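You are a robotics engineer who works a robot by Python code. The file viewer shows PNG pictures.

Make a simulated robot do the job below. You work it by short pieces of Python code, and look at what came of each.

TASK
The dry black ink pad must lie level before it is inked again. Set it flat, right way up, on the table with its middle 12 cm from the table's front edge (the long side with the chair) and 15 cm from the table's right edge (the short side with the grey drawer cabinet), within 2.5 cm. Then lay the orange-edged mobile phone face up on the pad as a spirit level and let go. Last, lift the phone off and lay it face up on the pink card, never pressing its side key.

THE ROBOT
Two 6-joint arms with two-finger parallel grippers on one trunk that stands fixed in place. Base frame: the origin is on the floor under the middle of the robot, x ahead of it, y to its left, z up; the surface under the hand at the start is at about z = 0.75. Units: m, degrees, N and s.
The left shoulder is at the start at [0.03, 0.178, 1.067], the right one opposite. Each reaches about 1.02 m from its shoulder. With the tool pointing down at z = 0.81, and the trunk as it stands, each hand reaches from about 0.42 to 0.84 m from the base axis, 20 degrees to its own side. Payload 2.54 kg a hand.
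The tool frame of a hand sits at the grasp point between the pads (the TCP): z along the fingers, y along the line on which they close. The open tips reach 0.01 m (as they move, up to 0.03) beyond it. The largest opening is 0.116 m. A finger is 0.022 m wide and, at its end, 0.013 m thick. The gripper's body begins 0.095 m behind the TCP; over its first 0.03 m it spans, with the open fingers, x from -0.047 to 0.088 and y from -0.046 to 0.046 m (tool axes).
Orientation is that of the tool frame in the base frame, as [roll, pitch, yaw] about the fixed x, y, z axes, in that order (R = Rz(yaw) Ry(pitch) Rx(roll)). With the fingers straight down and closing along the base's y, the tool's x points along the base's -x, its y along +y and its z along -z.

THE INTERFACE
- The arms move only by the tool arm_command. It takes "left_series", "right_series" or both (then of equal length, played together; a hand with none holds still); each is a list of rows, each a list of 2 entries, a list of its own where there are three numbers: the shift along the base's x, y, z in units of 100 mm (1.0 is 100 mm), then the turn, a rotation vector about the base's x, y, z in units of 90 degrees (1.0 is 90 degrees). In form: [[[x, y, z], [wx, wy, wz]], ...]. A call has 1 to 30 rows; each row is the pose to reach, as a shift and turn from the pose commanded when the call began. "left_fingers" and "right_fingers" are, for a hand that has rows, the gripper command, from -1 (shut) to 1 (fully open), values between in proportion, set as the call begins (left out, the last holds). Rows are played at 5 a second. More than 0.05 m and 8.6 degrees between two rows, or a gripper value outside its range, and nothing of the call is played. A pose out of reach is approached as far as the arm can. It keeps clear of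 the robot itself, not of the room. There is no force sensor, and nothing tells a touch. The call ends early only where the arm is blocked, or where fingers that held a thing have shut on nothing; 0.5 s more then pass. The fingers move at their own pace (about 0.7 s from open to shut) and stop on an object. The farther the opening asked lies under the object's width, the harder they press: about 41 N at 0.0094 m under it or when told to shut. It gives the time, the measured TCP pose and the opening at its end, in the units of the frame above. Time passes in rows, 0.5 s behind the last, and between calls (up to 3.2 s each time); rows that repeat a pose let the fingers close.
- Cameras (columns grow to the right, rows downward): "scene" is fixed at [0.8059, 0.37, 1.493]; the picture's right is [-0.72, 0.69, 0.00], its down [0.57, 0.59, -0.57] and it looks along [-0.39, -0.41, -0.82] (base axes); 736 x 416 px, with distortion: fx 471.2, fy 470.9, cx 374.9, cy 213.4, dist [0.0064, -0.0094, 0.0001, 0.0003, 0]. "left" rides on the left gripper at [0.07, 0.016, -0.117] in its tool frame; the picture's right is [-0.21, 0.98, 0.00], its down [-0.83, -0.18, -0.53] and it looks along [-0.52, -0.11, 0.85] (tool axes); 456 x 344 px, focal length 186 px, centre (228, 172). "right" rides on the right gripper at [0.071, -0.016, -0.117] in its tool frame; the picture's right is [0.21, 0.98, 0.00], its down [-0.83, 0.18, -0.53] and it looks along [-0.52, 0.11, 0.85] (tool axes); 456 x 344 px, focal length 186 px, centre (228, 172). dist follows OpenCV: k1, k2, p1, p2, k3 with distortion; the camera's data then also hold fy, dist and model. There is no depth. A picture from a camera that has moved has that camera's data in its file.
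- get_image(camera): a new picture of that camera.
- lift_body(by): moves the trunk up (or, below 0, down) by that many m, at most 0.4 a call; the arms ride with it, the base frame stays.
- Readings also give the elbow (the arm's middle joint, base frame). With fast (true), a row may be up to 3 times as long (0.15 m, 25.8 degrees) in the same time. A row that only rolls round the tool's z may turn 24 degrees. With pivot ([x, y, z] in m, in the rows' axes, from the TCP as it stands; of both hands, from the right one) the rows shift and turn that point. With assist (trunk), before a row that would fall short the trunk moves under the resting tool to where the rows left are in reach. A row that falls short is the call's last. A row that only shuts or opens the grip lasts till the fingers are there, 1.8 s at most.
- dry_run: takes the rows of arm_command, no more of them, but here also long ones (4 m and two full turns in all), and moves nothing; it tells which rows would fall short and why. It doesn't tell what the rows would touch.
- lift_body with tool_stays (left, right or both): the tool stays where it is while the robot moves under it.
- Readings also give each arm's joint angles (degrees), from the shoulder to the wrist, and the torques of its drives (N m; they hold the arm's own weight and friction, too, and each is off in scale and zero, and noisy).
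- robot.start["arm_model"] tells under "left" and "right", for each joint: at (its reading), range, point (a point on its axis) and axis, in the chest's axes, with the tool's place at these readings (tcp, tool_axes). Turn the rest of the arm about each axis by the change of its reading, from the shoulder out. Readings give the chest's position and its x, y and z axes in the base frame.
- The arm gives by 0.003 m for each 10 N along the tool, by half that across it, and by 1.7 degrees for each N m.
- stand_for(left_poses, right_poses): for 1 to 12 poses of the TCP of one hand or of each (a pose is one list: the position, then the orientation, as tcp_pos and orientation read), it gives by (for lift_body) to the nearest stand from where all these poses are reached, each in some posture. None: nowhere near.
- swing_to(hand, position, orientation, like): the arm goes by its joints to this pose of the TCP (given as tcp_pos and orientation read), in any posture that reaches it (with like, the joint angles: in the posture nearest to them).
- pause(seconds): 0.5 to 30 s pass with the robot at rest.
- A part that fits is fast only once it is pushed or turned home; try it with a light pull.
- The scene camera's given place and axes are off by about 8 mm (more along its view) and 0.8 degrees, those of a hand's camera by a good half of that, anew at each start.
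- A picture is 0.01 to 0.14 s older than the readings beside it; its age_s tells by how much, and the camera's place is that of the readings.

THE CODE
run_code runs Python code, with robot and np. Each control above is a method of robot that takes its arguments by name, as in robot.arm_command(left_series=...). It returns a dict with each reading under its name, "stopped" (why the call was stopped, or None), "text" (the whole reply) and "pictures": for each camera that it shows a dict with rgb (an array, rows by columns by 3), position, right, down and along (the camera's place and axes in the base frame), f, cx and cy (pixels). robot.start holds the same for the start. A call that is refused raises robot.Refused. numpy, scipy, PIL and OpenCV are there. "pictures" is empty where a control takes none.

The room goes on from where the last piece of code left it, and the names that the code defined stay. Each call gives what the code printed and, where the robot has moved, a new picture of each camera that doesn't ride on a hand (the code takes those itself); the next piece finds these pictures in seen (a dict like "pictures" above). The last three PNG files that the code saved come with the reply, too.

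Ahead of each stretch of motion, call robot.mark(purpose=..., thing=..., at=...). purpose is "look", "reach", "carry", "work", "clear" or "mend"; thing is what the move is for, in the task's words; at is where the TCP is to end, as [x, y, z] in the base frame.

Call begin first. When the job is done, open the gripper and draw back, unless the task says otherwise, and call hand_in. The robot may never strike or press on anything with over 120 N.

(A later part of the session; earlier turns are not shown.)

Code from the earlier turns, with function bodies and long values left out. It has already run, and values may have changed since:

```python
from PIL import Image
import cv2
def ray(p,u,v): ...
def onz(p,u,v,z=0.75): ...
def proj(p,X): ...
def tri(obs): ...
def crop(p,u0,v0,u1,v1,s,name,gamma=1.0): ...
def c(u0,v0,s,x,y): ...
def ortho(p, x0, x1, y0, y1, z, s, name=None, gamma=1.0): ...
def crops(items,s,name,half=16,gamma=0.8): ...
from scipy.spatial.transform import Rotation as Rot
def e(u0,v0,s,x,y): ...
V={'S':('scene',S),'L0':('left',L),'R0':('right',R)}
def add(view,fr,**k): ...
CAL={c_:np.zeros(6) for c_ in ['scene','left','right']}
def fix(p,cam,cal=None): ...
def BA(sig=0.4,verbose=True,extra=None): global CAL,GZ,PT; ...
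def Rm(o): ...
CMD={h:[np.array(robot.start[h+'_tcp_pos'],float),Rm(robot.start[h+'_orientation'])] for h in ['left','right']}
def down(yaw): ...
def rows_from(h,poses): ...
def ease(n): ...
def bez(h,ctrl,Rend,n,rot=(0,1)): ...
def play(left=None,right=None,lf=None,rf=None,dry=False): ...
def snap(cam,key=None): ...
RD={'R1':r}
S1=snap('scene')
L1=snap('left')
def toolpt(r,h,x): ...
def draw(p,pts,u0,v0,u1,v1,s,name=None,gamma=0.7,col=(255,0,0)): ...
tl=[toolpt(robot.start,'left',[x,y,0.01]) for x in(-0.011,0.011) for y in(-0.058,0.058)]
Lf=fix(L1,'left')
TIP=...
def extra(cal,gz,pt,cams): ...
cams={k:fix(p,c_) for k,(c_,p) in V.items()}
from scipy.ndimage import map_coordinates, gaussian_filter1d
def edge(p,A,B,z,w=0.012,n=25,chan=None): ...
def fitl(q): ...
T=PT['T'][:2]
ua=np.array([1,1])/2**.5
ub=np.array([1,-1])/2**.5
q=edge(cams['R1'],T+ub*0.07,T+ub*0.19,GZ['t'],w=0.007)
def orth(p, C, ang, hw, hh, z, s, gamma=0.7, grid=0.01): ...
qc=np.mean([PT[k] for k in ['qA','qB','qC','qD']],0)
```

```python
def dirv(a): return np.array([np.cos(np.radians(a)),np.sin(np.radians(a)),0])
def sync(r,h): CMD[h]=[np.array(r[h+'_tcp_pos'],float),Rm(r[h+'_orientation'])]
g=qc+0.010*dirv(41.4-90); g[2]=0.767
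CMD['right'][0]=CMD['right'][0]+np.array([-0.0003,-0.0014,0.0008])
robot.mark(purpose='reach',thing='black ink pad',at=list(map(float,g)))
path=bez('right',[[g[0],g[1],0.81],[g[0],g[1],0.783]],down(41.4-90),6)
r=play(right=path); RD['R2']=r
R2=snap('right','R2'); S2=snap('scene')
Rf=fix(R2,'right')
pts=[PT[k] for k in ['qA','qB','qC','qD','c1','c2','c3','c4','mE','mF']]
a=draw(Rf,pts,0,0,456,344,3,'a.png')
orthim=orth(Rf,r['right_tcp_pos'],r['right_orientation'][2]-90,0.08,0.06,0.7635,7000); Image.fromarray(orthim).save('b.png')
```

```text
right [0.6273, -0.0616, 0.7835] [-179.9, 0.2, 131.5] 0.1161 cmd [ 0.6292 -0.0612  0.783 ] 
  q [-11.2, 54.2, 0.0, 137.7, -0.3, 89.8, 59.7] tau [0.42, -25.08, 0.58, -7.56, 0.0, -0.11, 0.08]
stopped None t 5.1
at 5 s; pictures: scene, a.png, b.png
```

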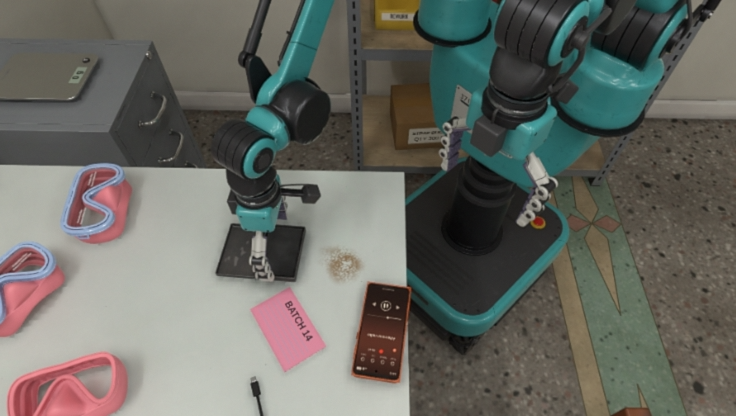

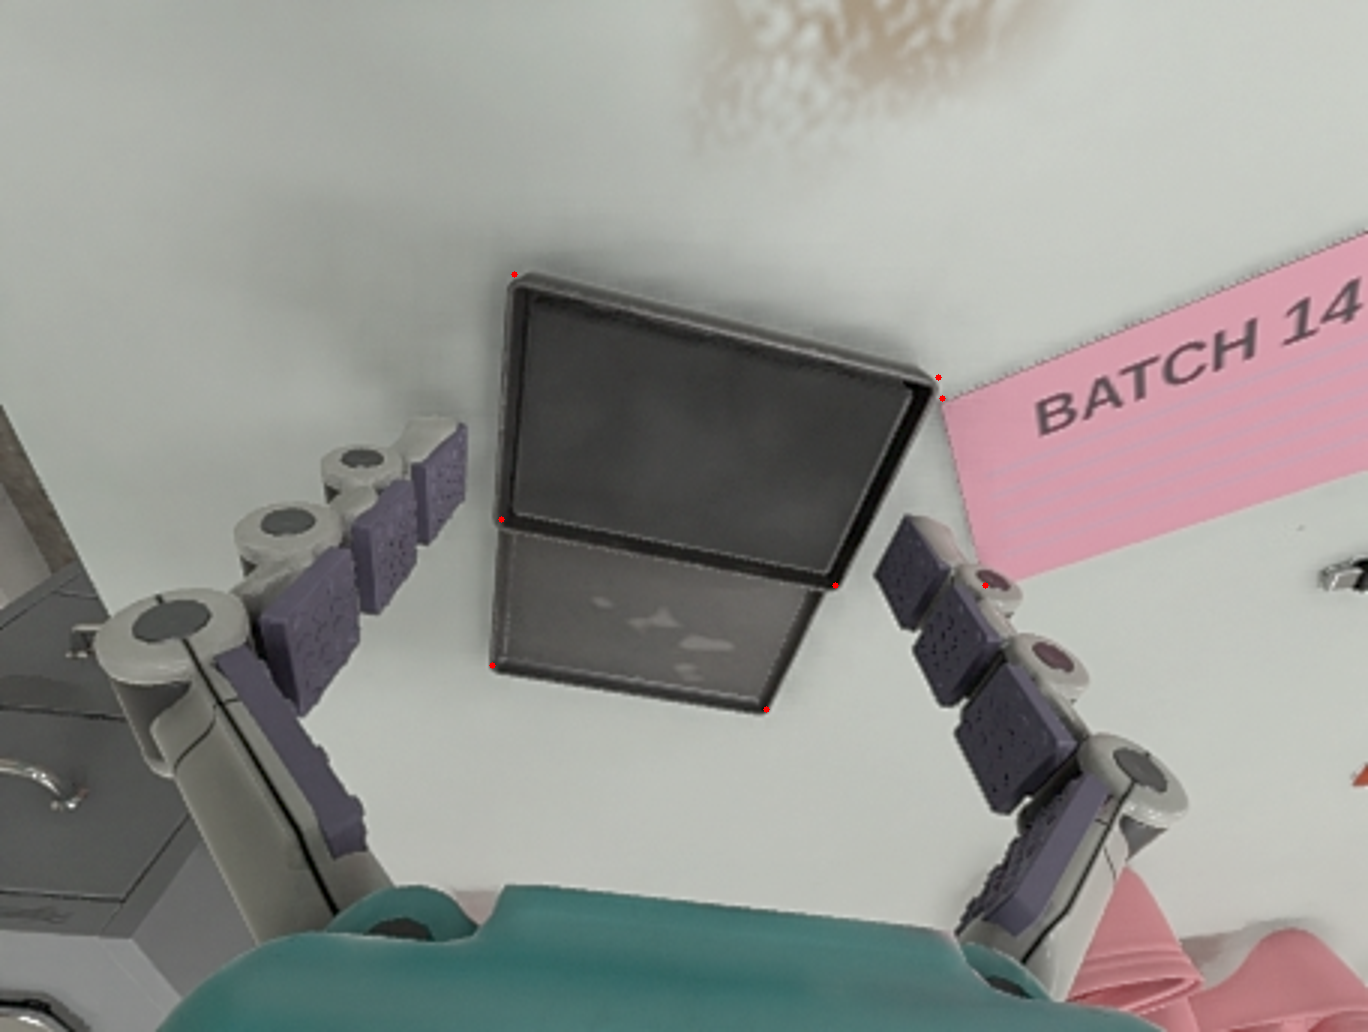

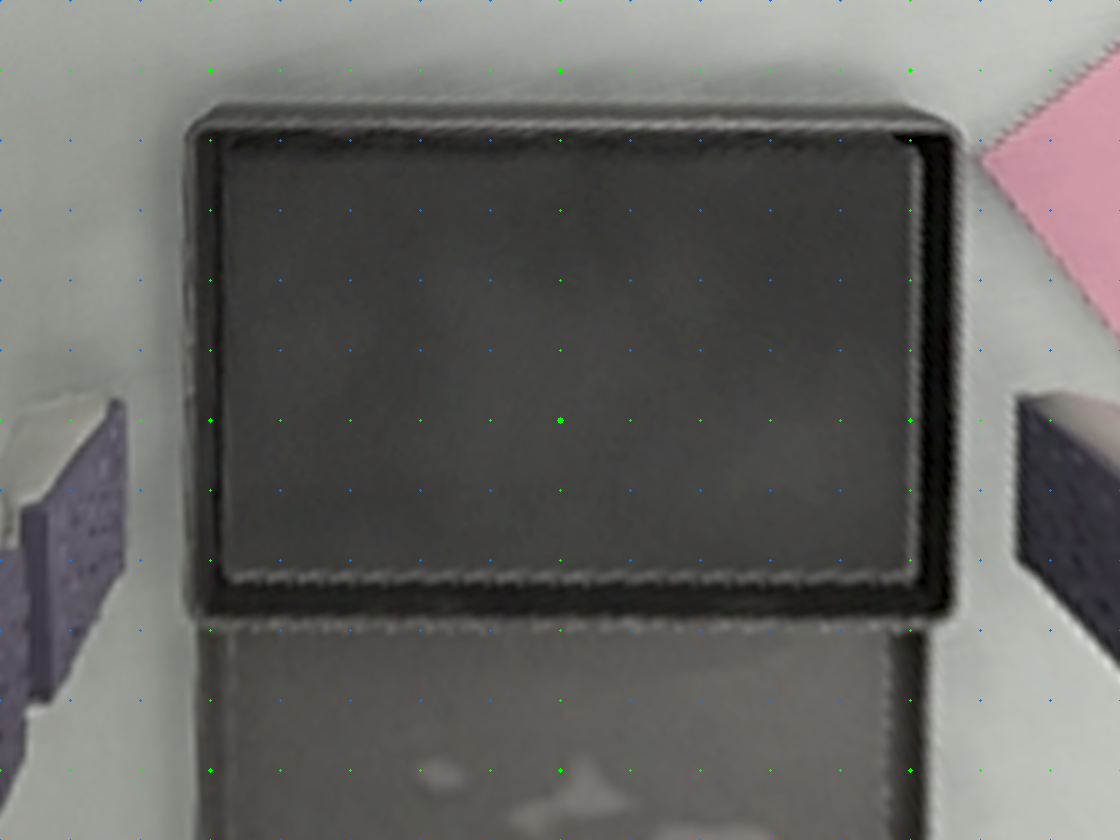

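```python
add('R2',(0,0,3),qA=(509,281),qB=(941,384),qC=(837,592),qD=(494,527),mE=(490,671),mF=(767,715),s1=(602,602),s2=(705,642),c1=(942,402))
BA(extra=extra)
cams={k:fix(p,c_) for k,(c_,p) in V.items()}
qc=np.mean([PT[k] for k in ['qA','qB','qC','qD']],0); print(qc, (qc-r['right_tcp_pos'])@dirv(41.5),np.linalg.norm(PT['qA']-PT['qB']),np.linalg.norm(PT['qC']-PT['qD']))
```

```text
scene [ 4.7 -1.7 -9.1] [0.31 0.26 0.08]
left [4.3 0.8 3.3] [-0.24  0.04  0.39]
right [-2.4  0.4 -3.5] [ 0.61  0.2  -0.26]
{'lf': (np.float64(0.7501), np.float64(0.0011)), 'lid': (np.float64(0.7564), np.float64(0.001)), 'pad': (np.float64(0.7647), np.float64(0.0009)), 'ph': (np.float64(0.7584), np.float64(0.0012)), 't': (np.float64(0.75), np.float64(0.001))}
T [ 0.3204 -0.0341  0.75  ] [0.6 0.9 1. ]
c1 [0.6548 0.009  0.75  ] [0.7 0.4 1. ]
c2 [0.6774 0.1343 0.75  ] [0.9 0.6 1. ]
c3 [0.7523 0.1204 0.75  ] [1.1 0.6 1. ]
c4 [ 0.7299 -0.005   0.75  ] [1.  0.7 1. ]
lE [ 0.5922 -0.1693  0.7565] [0.9 0.9 1. ]
lF [ 0.6673 -0.0938  0.7564] [0.9 0.8 1. ]
mE [ 0.653  -0.1715  0.7564] [0.7 0.9 1. ]
mF [ 0.7348 -0.0995  0.7565] [0.9 0.7 1. ]
nxt [0.5492 0.1692 0.7584] [0.9 0.8 1.2]
org [0.6051 0.2172 0.7584] [1.  0.8 1.2]
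pA [ 0.4932 -0.0671  0.7647] [0.9 0.8 0.9]
pB [0.5667 0.0068 0.7647] [0.9 0.8 0.9]
pC [ 0.6162 -0.0425  0.7647] [0.8 0.8 0.9]
pD [ 0.5418 -0.1166  0.7647] [0.8 0.9 0.9]
play [0.5615 0.1535 0.7584] [0.9 0.7 1.2]
plug [0.7998 0.1097 0.7508] [1.2 0.7 1.1]
prev [0.5734 0.1378 0.7584] [0.9 0.7 1.2]
qA [ 0.5591 -0.064   0.7646] [0.4 0.5 0.9]
qB [0.6411 0.008  0.7647] [0.7 0.4 0.9]
qC [ 0.6871 -0.0454  0.7646] [0.9 0.5 0.9]
qD [ 0.6057 -0.1163  0.7647] [0.6 0.7 0.9]
red [0.6219 0.2034 0.7584] [1.  0.8 1.2]
s1 [ 0.6551 -0.1189  0.7501] [0.7 0.8 1.1]
s2 [ 0.6931 -0.1005  0.7501] [0.8 0.7 1.1]
sl [0.5741 0.1707 0.7584] [0.9 0.8 1.2]
rms 0.3859150049738493 [('R1', 'qA', array([-0.3,  0.9])), ('R1', 'qC', array([0.8, 0.9])), ('R1', 'qD', array([-0.8,  1.4])), ('R1', 'mE', array([-0.1,  1.3])), ('R1', 'mF', array([0., 1.])), ('S', 'qA', array([-0.2, -1.1])), ('S', 'qB', array([-0.9,  0.1])), ('S', 'qC', array([-0.5, -0.9])), ('R2', 'qD', array([ 0.9, -0.6]))]
[ 0.62327037 -0.05442301  0.76465417] 0.001737603004607727 0.10911757523178273 0.10787492697271754
at 5 s; pictures: none, as the robot has not moved
```

```python
def fo(w): return float(2*w/0.116-1)
CMD['right'][0]=np.array(r['right_tcp_pos'],float)
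g=CMD['right'][0]+0.0017*dirv(41.5); g[2]=0.767
robot.mark(purpose='reach',thing='black ink pad',at=list(map(float,g)))
Rg=CMD['right'][1]
r=play(right=[([g[0],g[1],z],Rg) for z in (0.779,0.772,0.767)]); RD['R3']=r
R3=snap('right'); Rf=fix(R3,'right')
draw(Rf,[PT[k] for k in ['qA','qB','qC','qD','c1','c4','mE','mF']],0,0,456,344,3,'a.png')
Image.fromarray(orth(Rf,r['right_tcp_pos'],r['right_orientation'][2]-90,0.08,0.06,0.7647,7000)).save('b.png')
```

```text
right [0.6287, -0.0594, 0.7672] [-179.9, 0.4, 131.6] 0.1161 cmd [ 0.6286 -0.0605  0.767 ] 
  q [-11.3, 56.3, 0.0, 139.2, -0.3, 89.8, 59.8] tau [0.61, -25.41, 0.63, -7.76, 0.0, -0.02, 0.18]
stopped None t 6.0
at 6 s; pictures: scene, a.png, b.png
```

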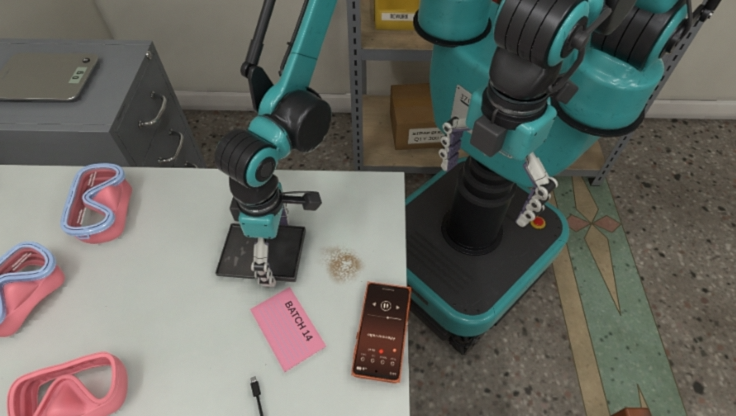

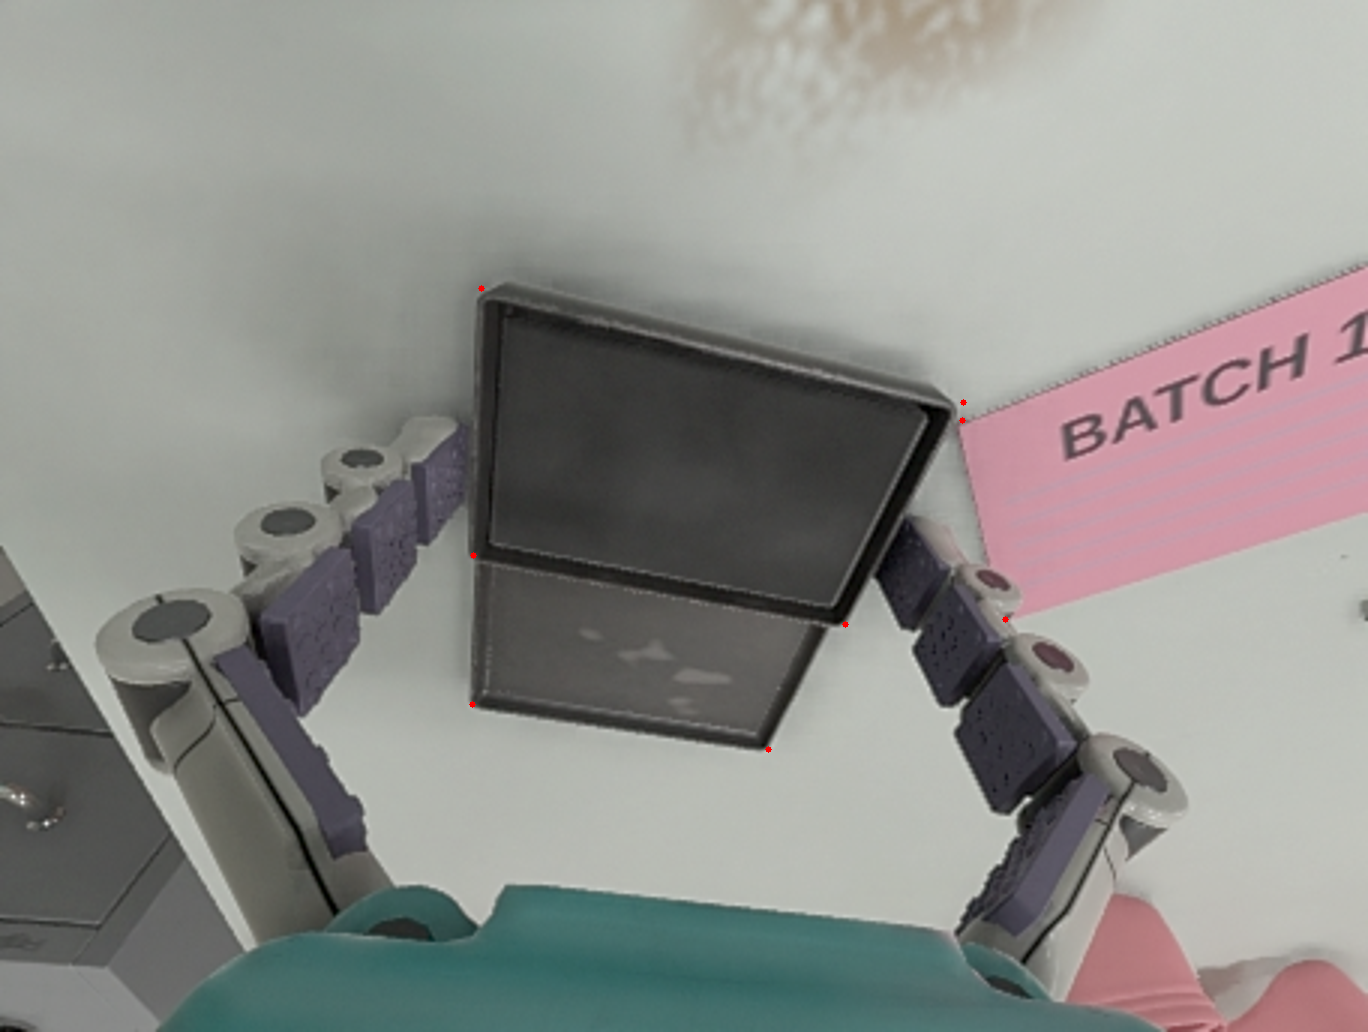

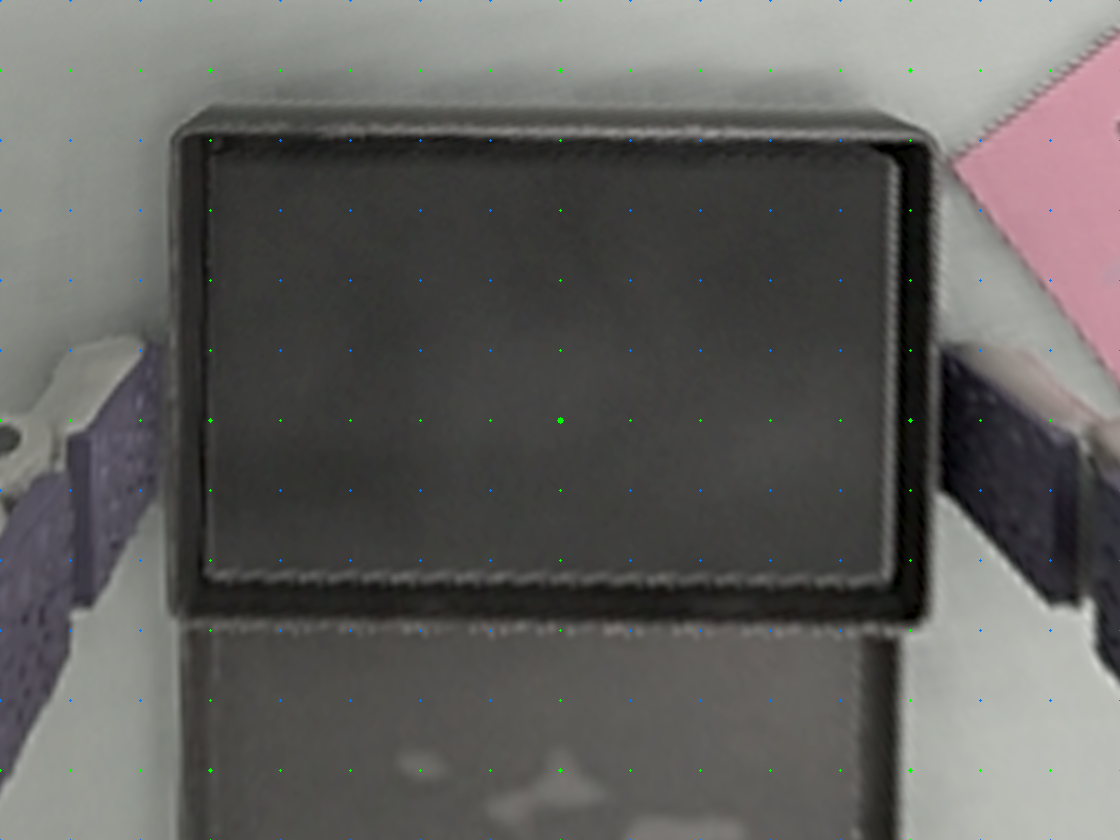

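```python
r=play(right=[tuple(CMD['right'])],rf=fo(0.099)); RD['R4']=r
R4=snap('right'); Rf=fix(R4,'right')
draw(Rf,[PT[k] for k in ['qA','qB','qC','qD','c1','c4','mE','mF']],0,0,456,344,3,'a.png')
Image.fromarray(np.hstack([orth(Rf,r['right_tcp_pos'],r['right_orientation'][2]-90,0.07,0.12,z,5000) for z in (0.7647,0.7564)])).save('b.png')
```

```text
right [0.6288, -0.0599, 0.7671] [-179.8, 0.3, 131.6] 0.11 cmd [ 0.6286 -0.0605  0.767 ] 
  q [-11.3, 56.3, 0.0, 139.2, -0.3, 89.9, 59.7] tau [-0.12, -25.44, 0.18, -7.79, -0.17, 0.07, 0.18]
stopped None t 6.8
at 7 s; pictures: scene, a.png, b.png
```

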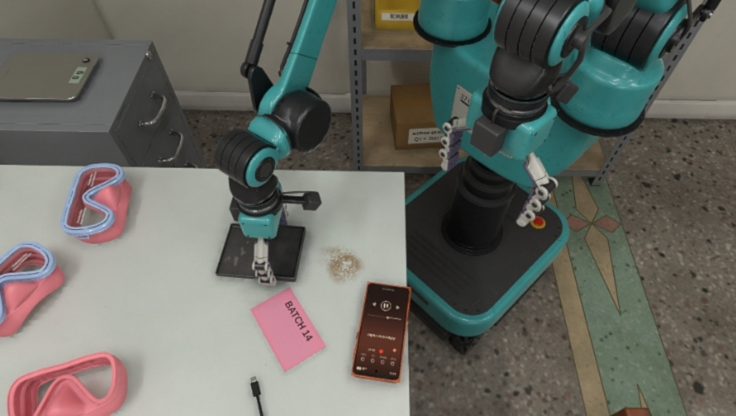

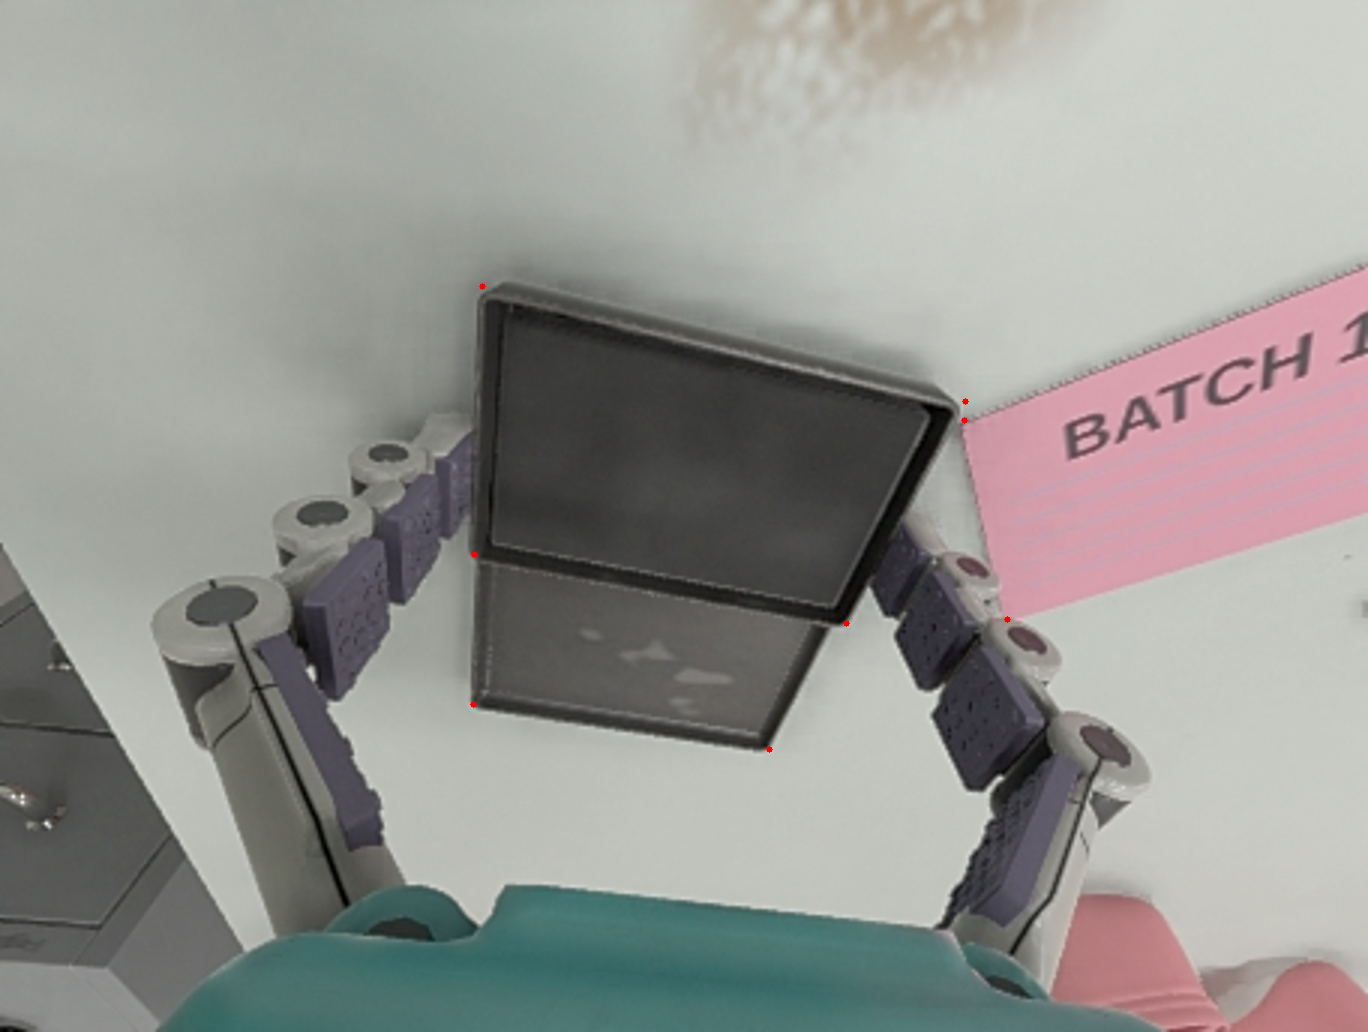

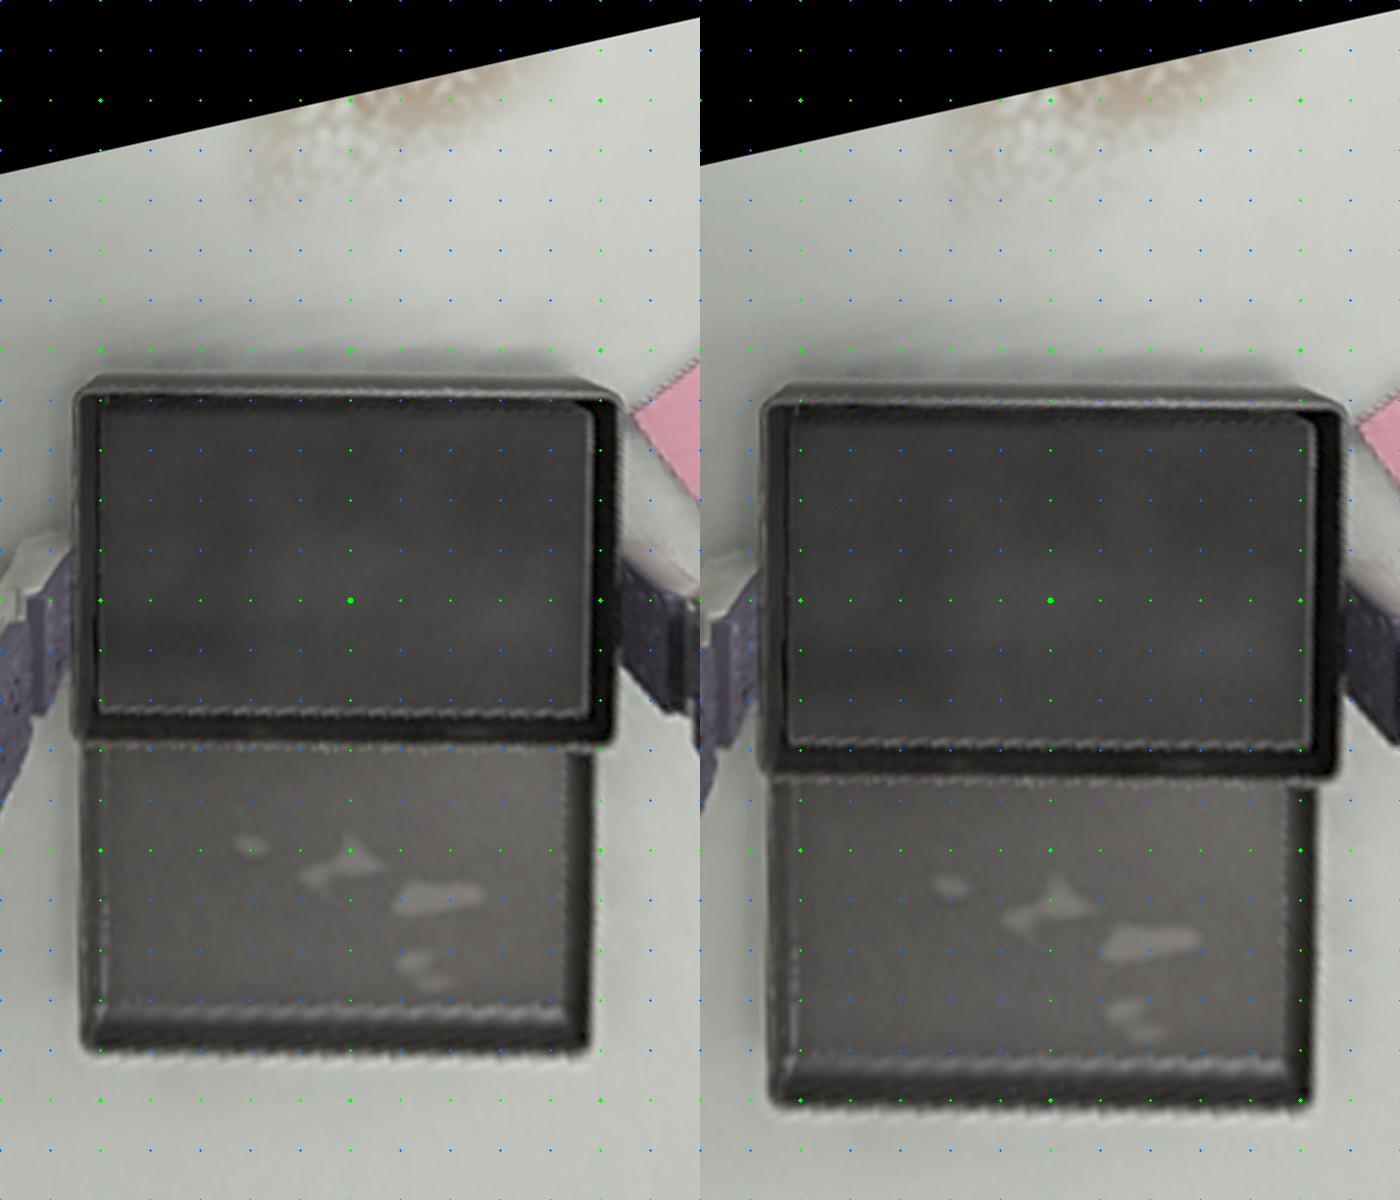

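```python
T=np.array([0.3197,-0.0347,0]); UA=dirv(45); UB=dirv(-45)
M=T+0.15*UA+0.12*UB
tg=M-0.012*UB; tg[2]=0.767
robot.mark(purpose='carry',thing='black ink pad',at=list(map(float,tg)))
sync(r,'right'); p0=CMD['right'][0]
Rt=Rot.from_euler('z',3.4,degrees=True)*CMD['right'][1]
path=bez('right',[p0+[0,0,0.04],tg+[0,0,0.04],tg+[0,0,0.010]],Rt,10)
r=play(right=path); RD['R5']=r
R5=snap('right'); Rf=fix(R5,'right')
ed=[T+[0,0,0.75]+u*s for u in (UA,UB) for s in np.arange(0,0.35,0.02)]
draw(Rf,ed+[PT[k] for k in ['c1','c2','c3','c4','play','prev','red']],0,0,456,344,3,'a.png')
Image.fromarray(np.hstack([orth(Rf,r['right_tcp_pos'],r['right_orientation'][2]-90,0.07,0.12,z+r['right_tcp_pos'][2]-0.7671,5000) for z in (0.7647,0.7564)])).save('b.png')
```

```text
right [0.5018, -0.0039, 0.7782] [179.9, 0.3, 134.8] 0.11 cmd [ 0.5021 -0.005   0.777 ] 
  q [-20.4, 45.1, 0.0, 152.8, -0.2, 89.7, 65.5] tau [-0.51, -21.24, 0.38, -6.01, 0.11, 0.1, 0.26]
stopped None t 9.2
at 9 s; pictures: scene, a.png, b.png
```

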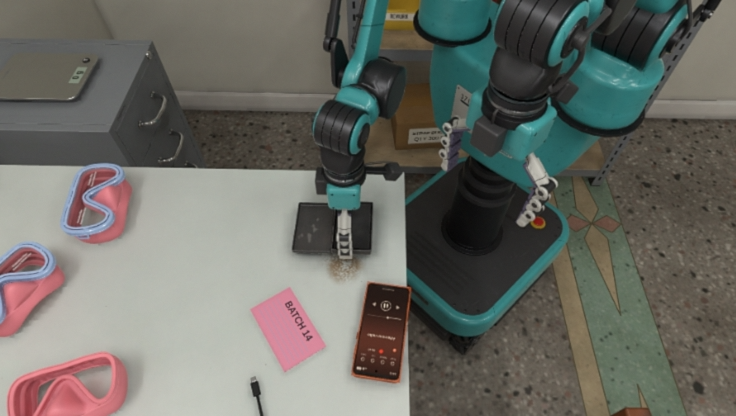

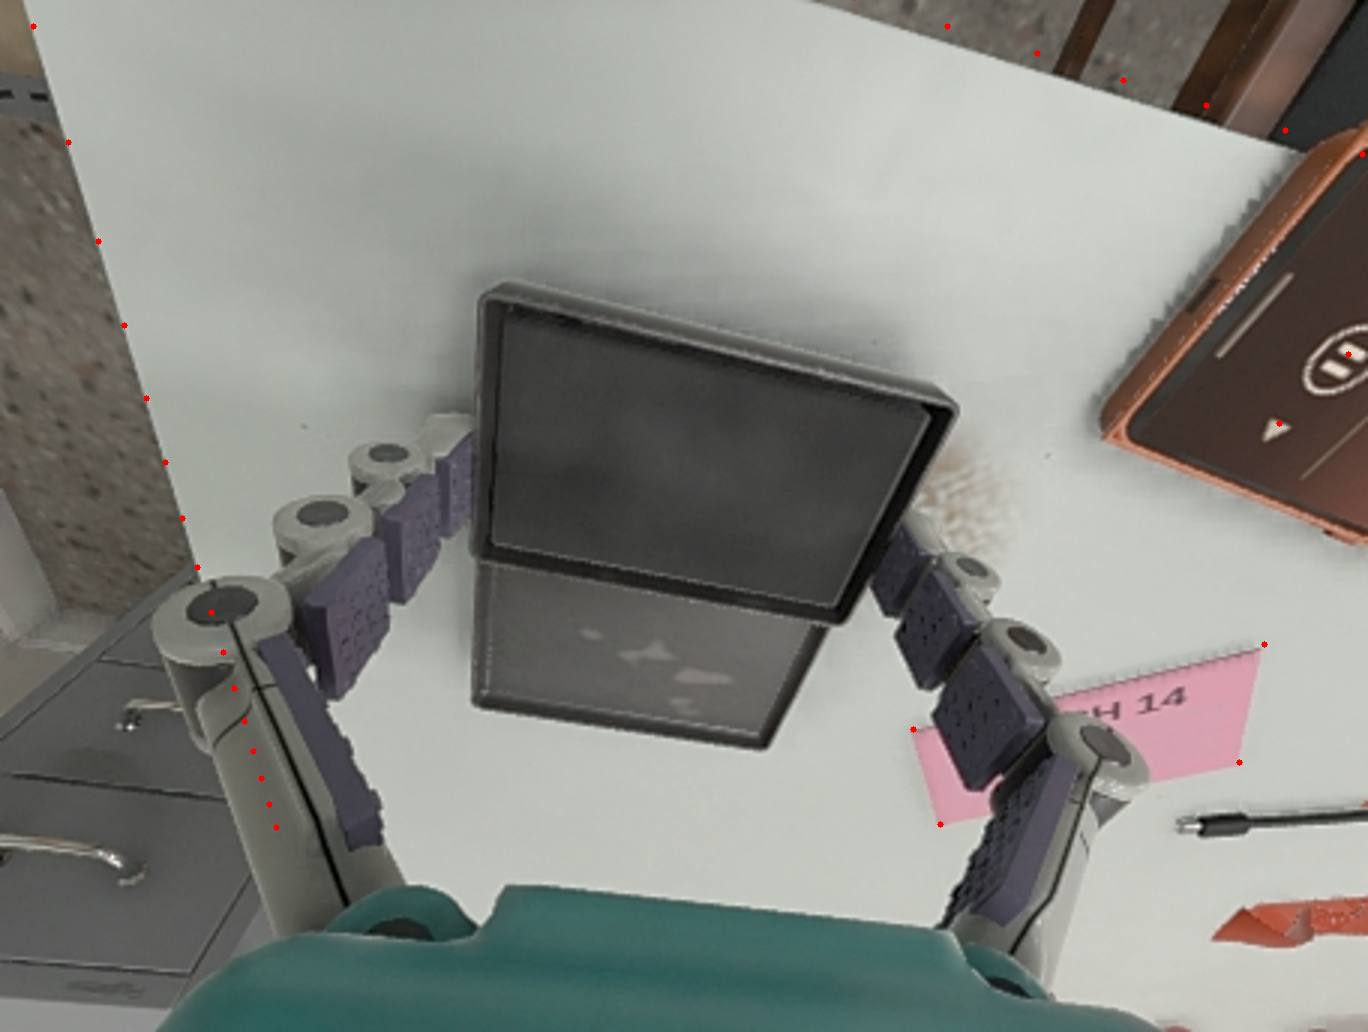

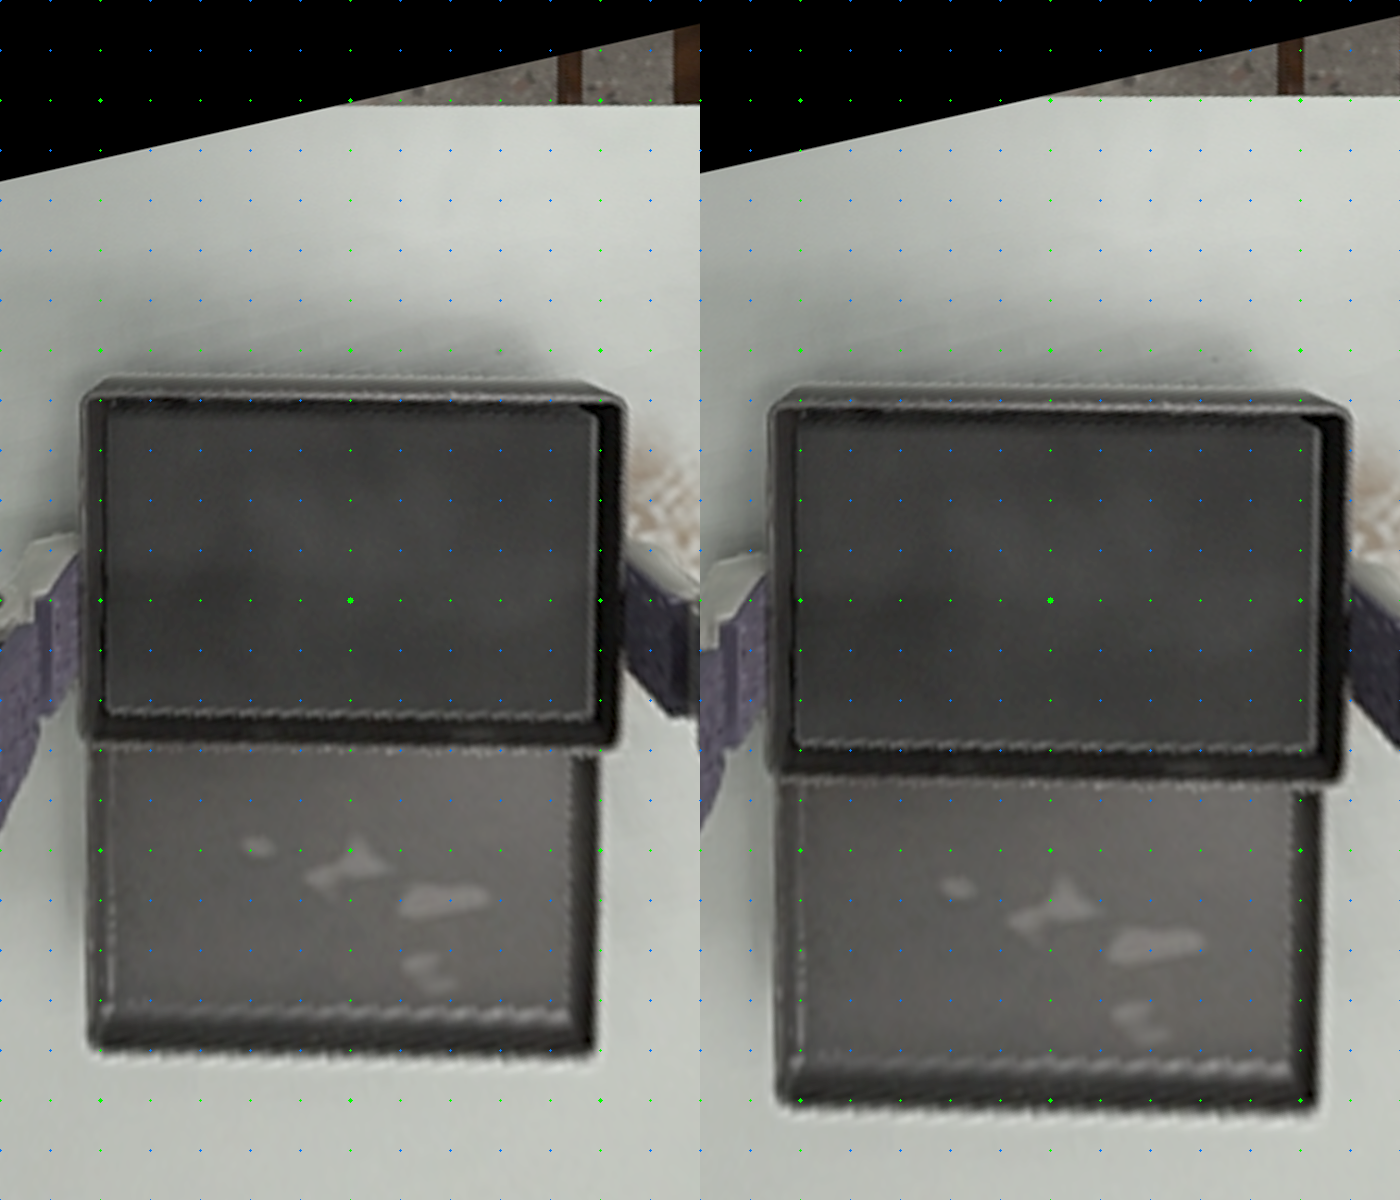

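```python
tcp=np.array(r['right_tcp_pos'])
q1=edge(Rf,T+UA*0.16,T+UA*0.26,0.75,w=0.007); q2=edge(Rf,T+UB*0.045,T+UB*0.15,0.75,w=0.006)
print('b',np.round((tcp[:2]-q1)@UB[:2],4)); print('a',np.round((tcp[:2]-q2)@UA[:2],4))
print((tcp-T)@UB,(tcp-T)@UA)
V['R5']=('right',R5)
crop(R5,356,90,456,200,10,'a.png',0.8)
Image.fromarray(np.hstack([orth(cams[k],[0.587,0.174],39,0.1,0.055,0.7584,6000) for k in ['S']]+[])).save('b.png')
Image.fromarray(np.vstack([orth(cams[k],[0.587,0.174],39,0.1,0.055,0.7584,6000) for k in ['L0','R0']])).save('c.png')
```

```text
b [0.1044 0.1043 0.1044 0.1044 0.1044 0.1043 0.1043 0.1042 0.1043 0.1044
 0.1043 0.1043 0.1042 0.1042 0.1042 0.1043]
a [0.1509 0.1509 0.1508 0.1509 0.1508 0.1508 0.1508 0.1509 0.1509 0.1508
 0.1508 0.1508 0.1507 0.1506 0.1509 0.1507 0.1507 0.1507 0.1506 0.1507
 0.1507 0.1506 0.1508 0.1506 0.1504]
0.10698525599352468 0.150543033714616
at 9 s; pictures: a.png, b.png, c.png
```

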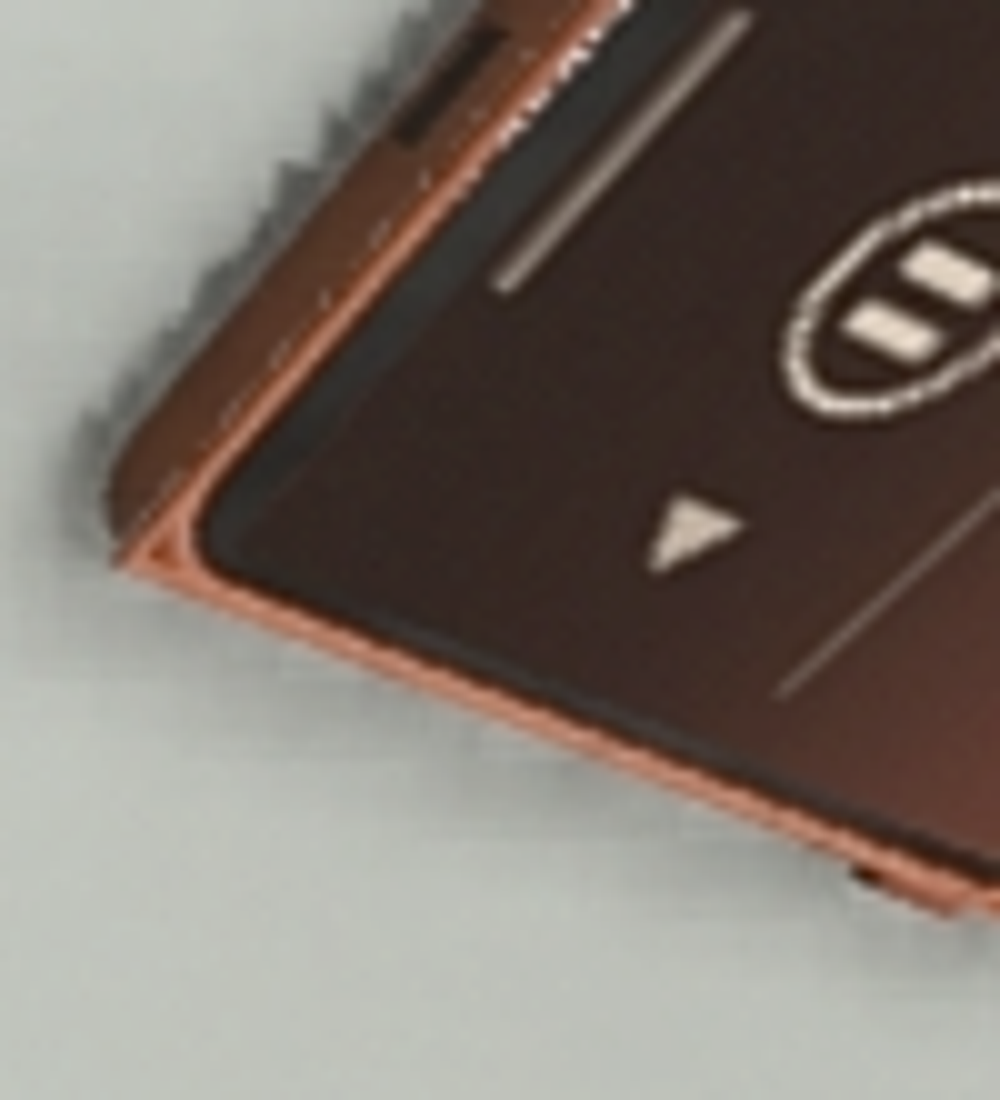

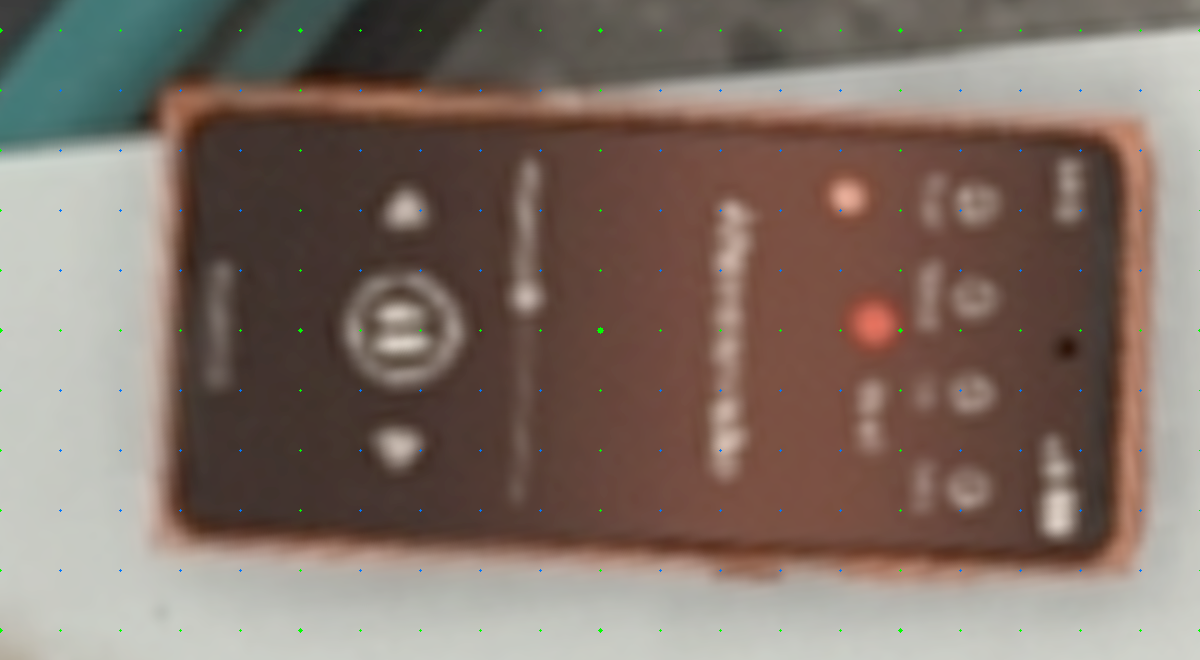

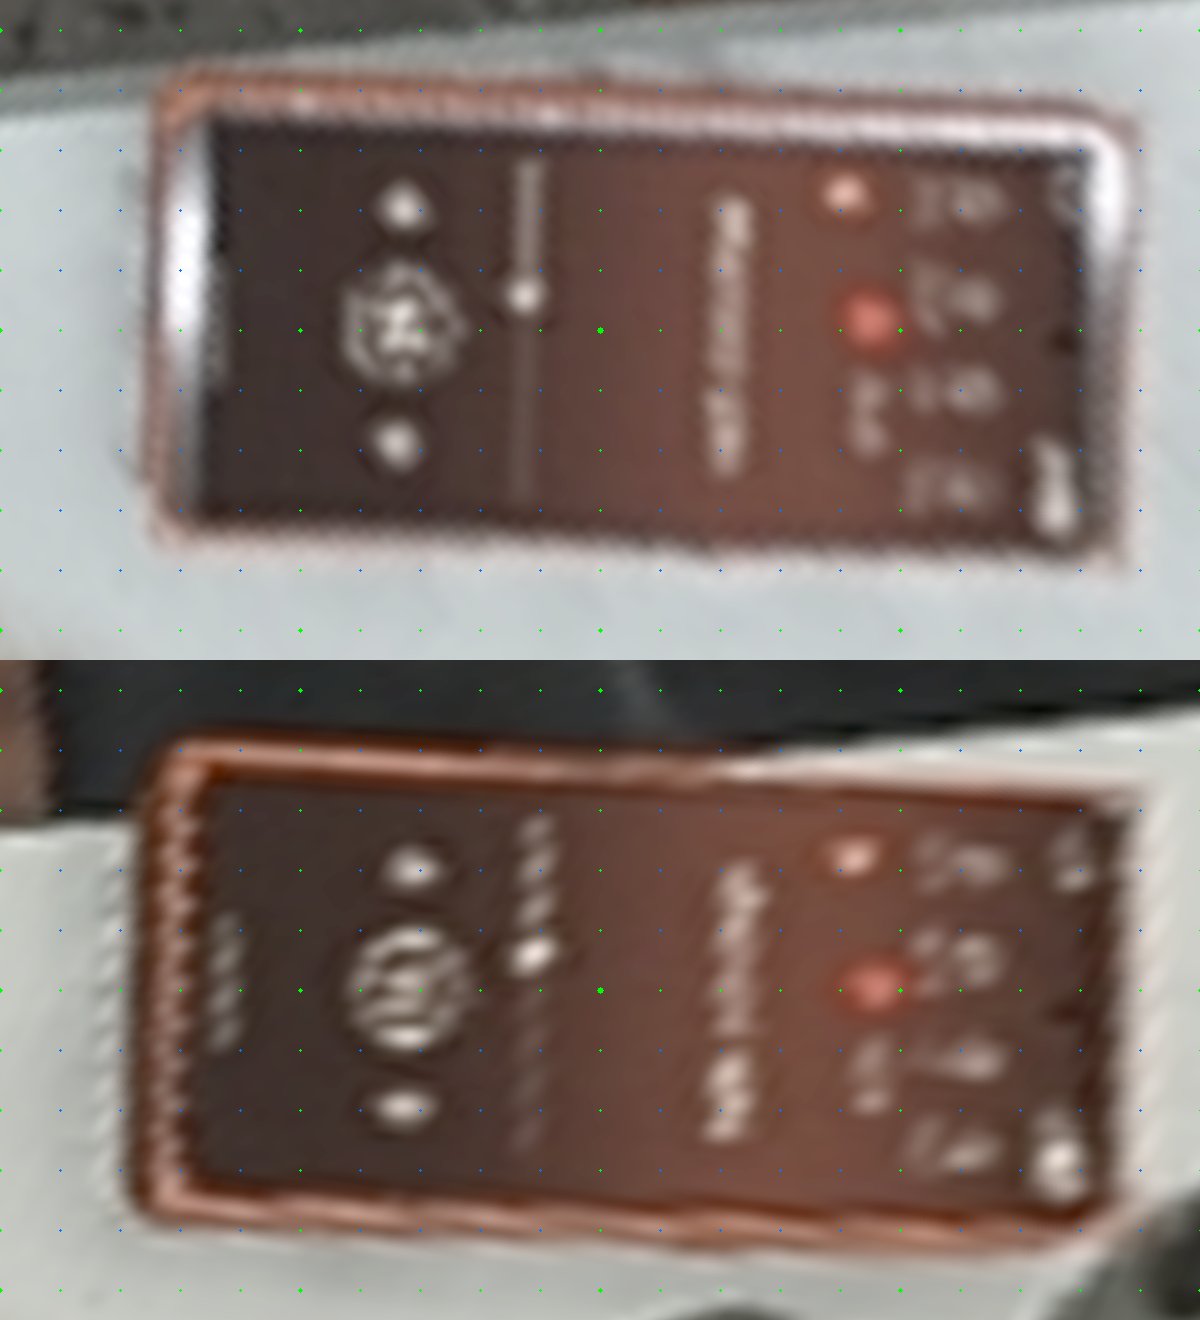

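```python
sync(r,'right'); p0=CMD['right'][0]
tg=p0+0.003*UB-0.0006*UA; tg[2]=0.7666
robot.mark(purpose='carry',thing='black ink pad',at=list(map(float,tg)))
Rt=CMD['right'][1]
r=play(right=[([tg[0],tg[1],z],Rt) for z in (0.773,0.769,0.7666)])
robot.mark(purpose='clear',thing='black ink pad',at=[0.47,-0.24,0.95])
r=play(right=[tuple(CMD['right'])],rf=1.0); RD['R6']=r
R6=snap('right'); Rf=fix(R6,'right')
draw(Rf,ed+[PT[k] for k in ['c1','c2','c3','c4','play','prev','red']],0,0,456,344,3,'a.png')
Image.fromarray(np.hstack([orth(Rf,r['right_tcp_pos'],45,0.07,0.12,z,5000) for z in (0.7647,0.7564)])).save('b.png')
tcp=np.array(r['right_tcp_pos'])
q1=edge(Rf,T+UA*0.16,T+UA*0.26,0.75,w=0.007); q2=edge(Rf,T+UB*0.06,T+UB*0.15,0.75,w=0.006)
print('b',np.round((tcp[:2]-q1)@UB[:2],4).mean()); print('a',np.round((tcp[:2]-q2)@UA[:2],4).mean())
```

```text
right [0.5049, -0.0072, 0.7677] [-179.9, 0.3, 134.8] 0.11 cmd [ 0.5035 -0.0064  0.7666] 
  q [-20.0, 46.9, 0.0, 153.9, -0.3, 89.9, 65.2] tau [-0.7, -20.11, 0.46, -5.29, 0.15, 0.2, 0.15]
stopped None t 10.1
right [0.5051, -0.0062, 0.765] [180.0, 0.2, 134.8] 0.1161 cmd [ 0.5035 -0.0064  0.7666] 
  q [-20.0, 47.2, 0.0, 154.2, -0.2, 89.7, 65.2] tau [-0.2, -20.93, 0.22, -5.97, -0.03, 0.07, 0.18]
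stopped None t 10.9
b 0.1084875
a 0.15158095238095243
at 11 s; pictures: scene, a.png, b.png
```

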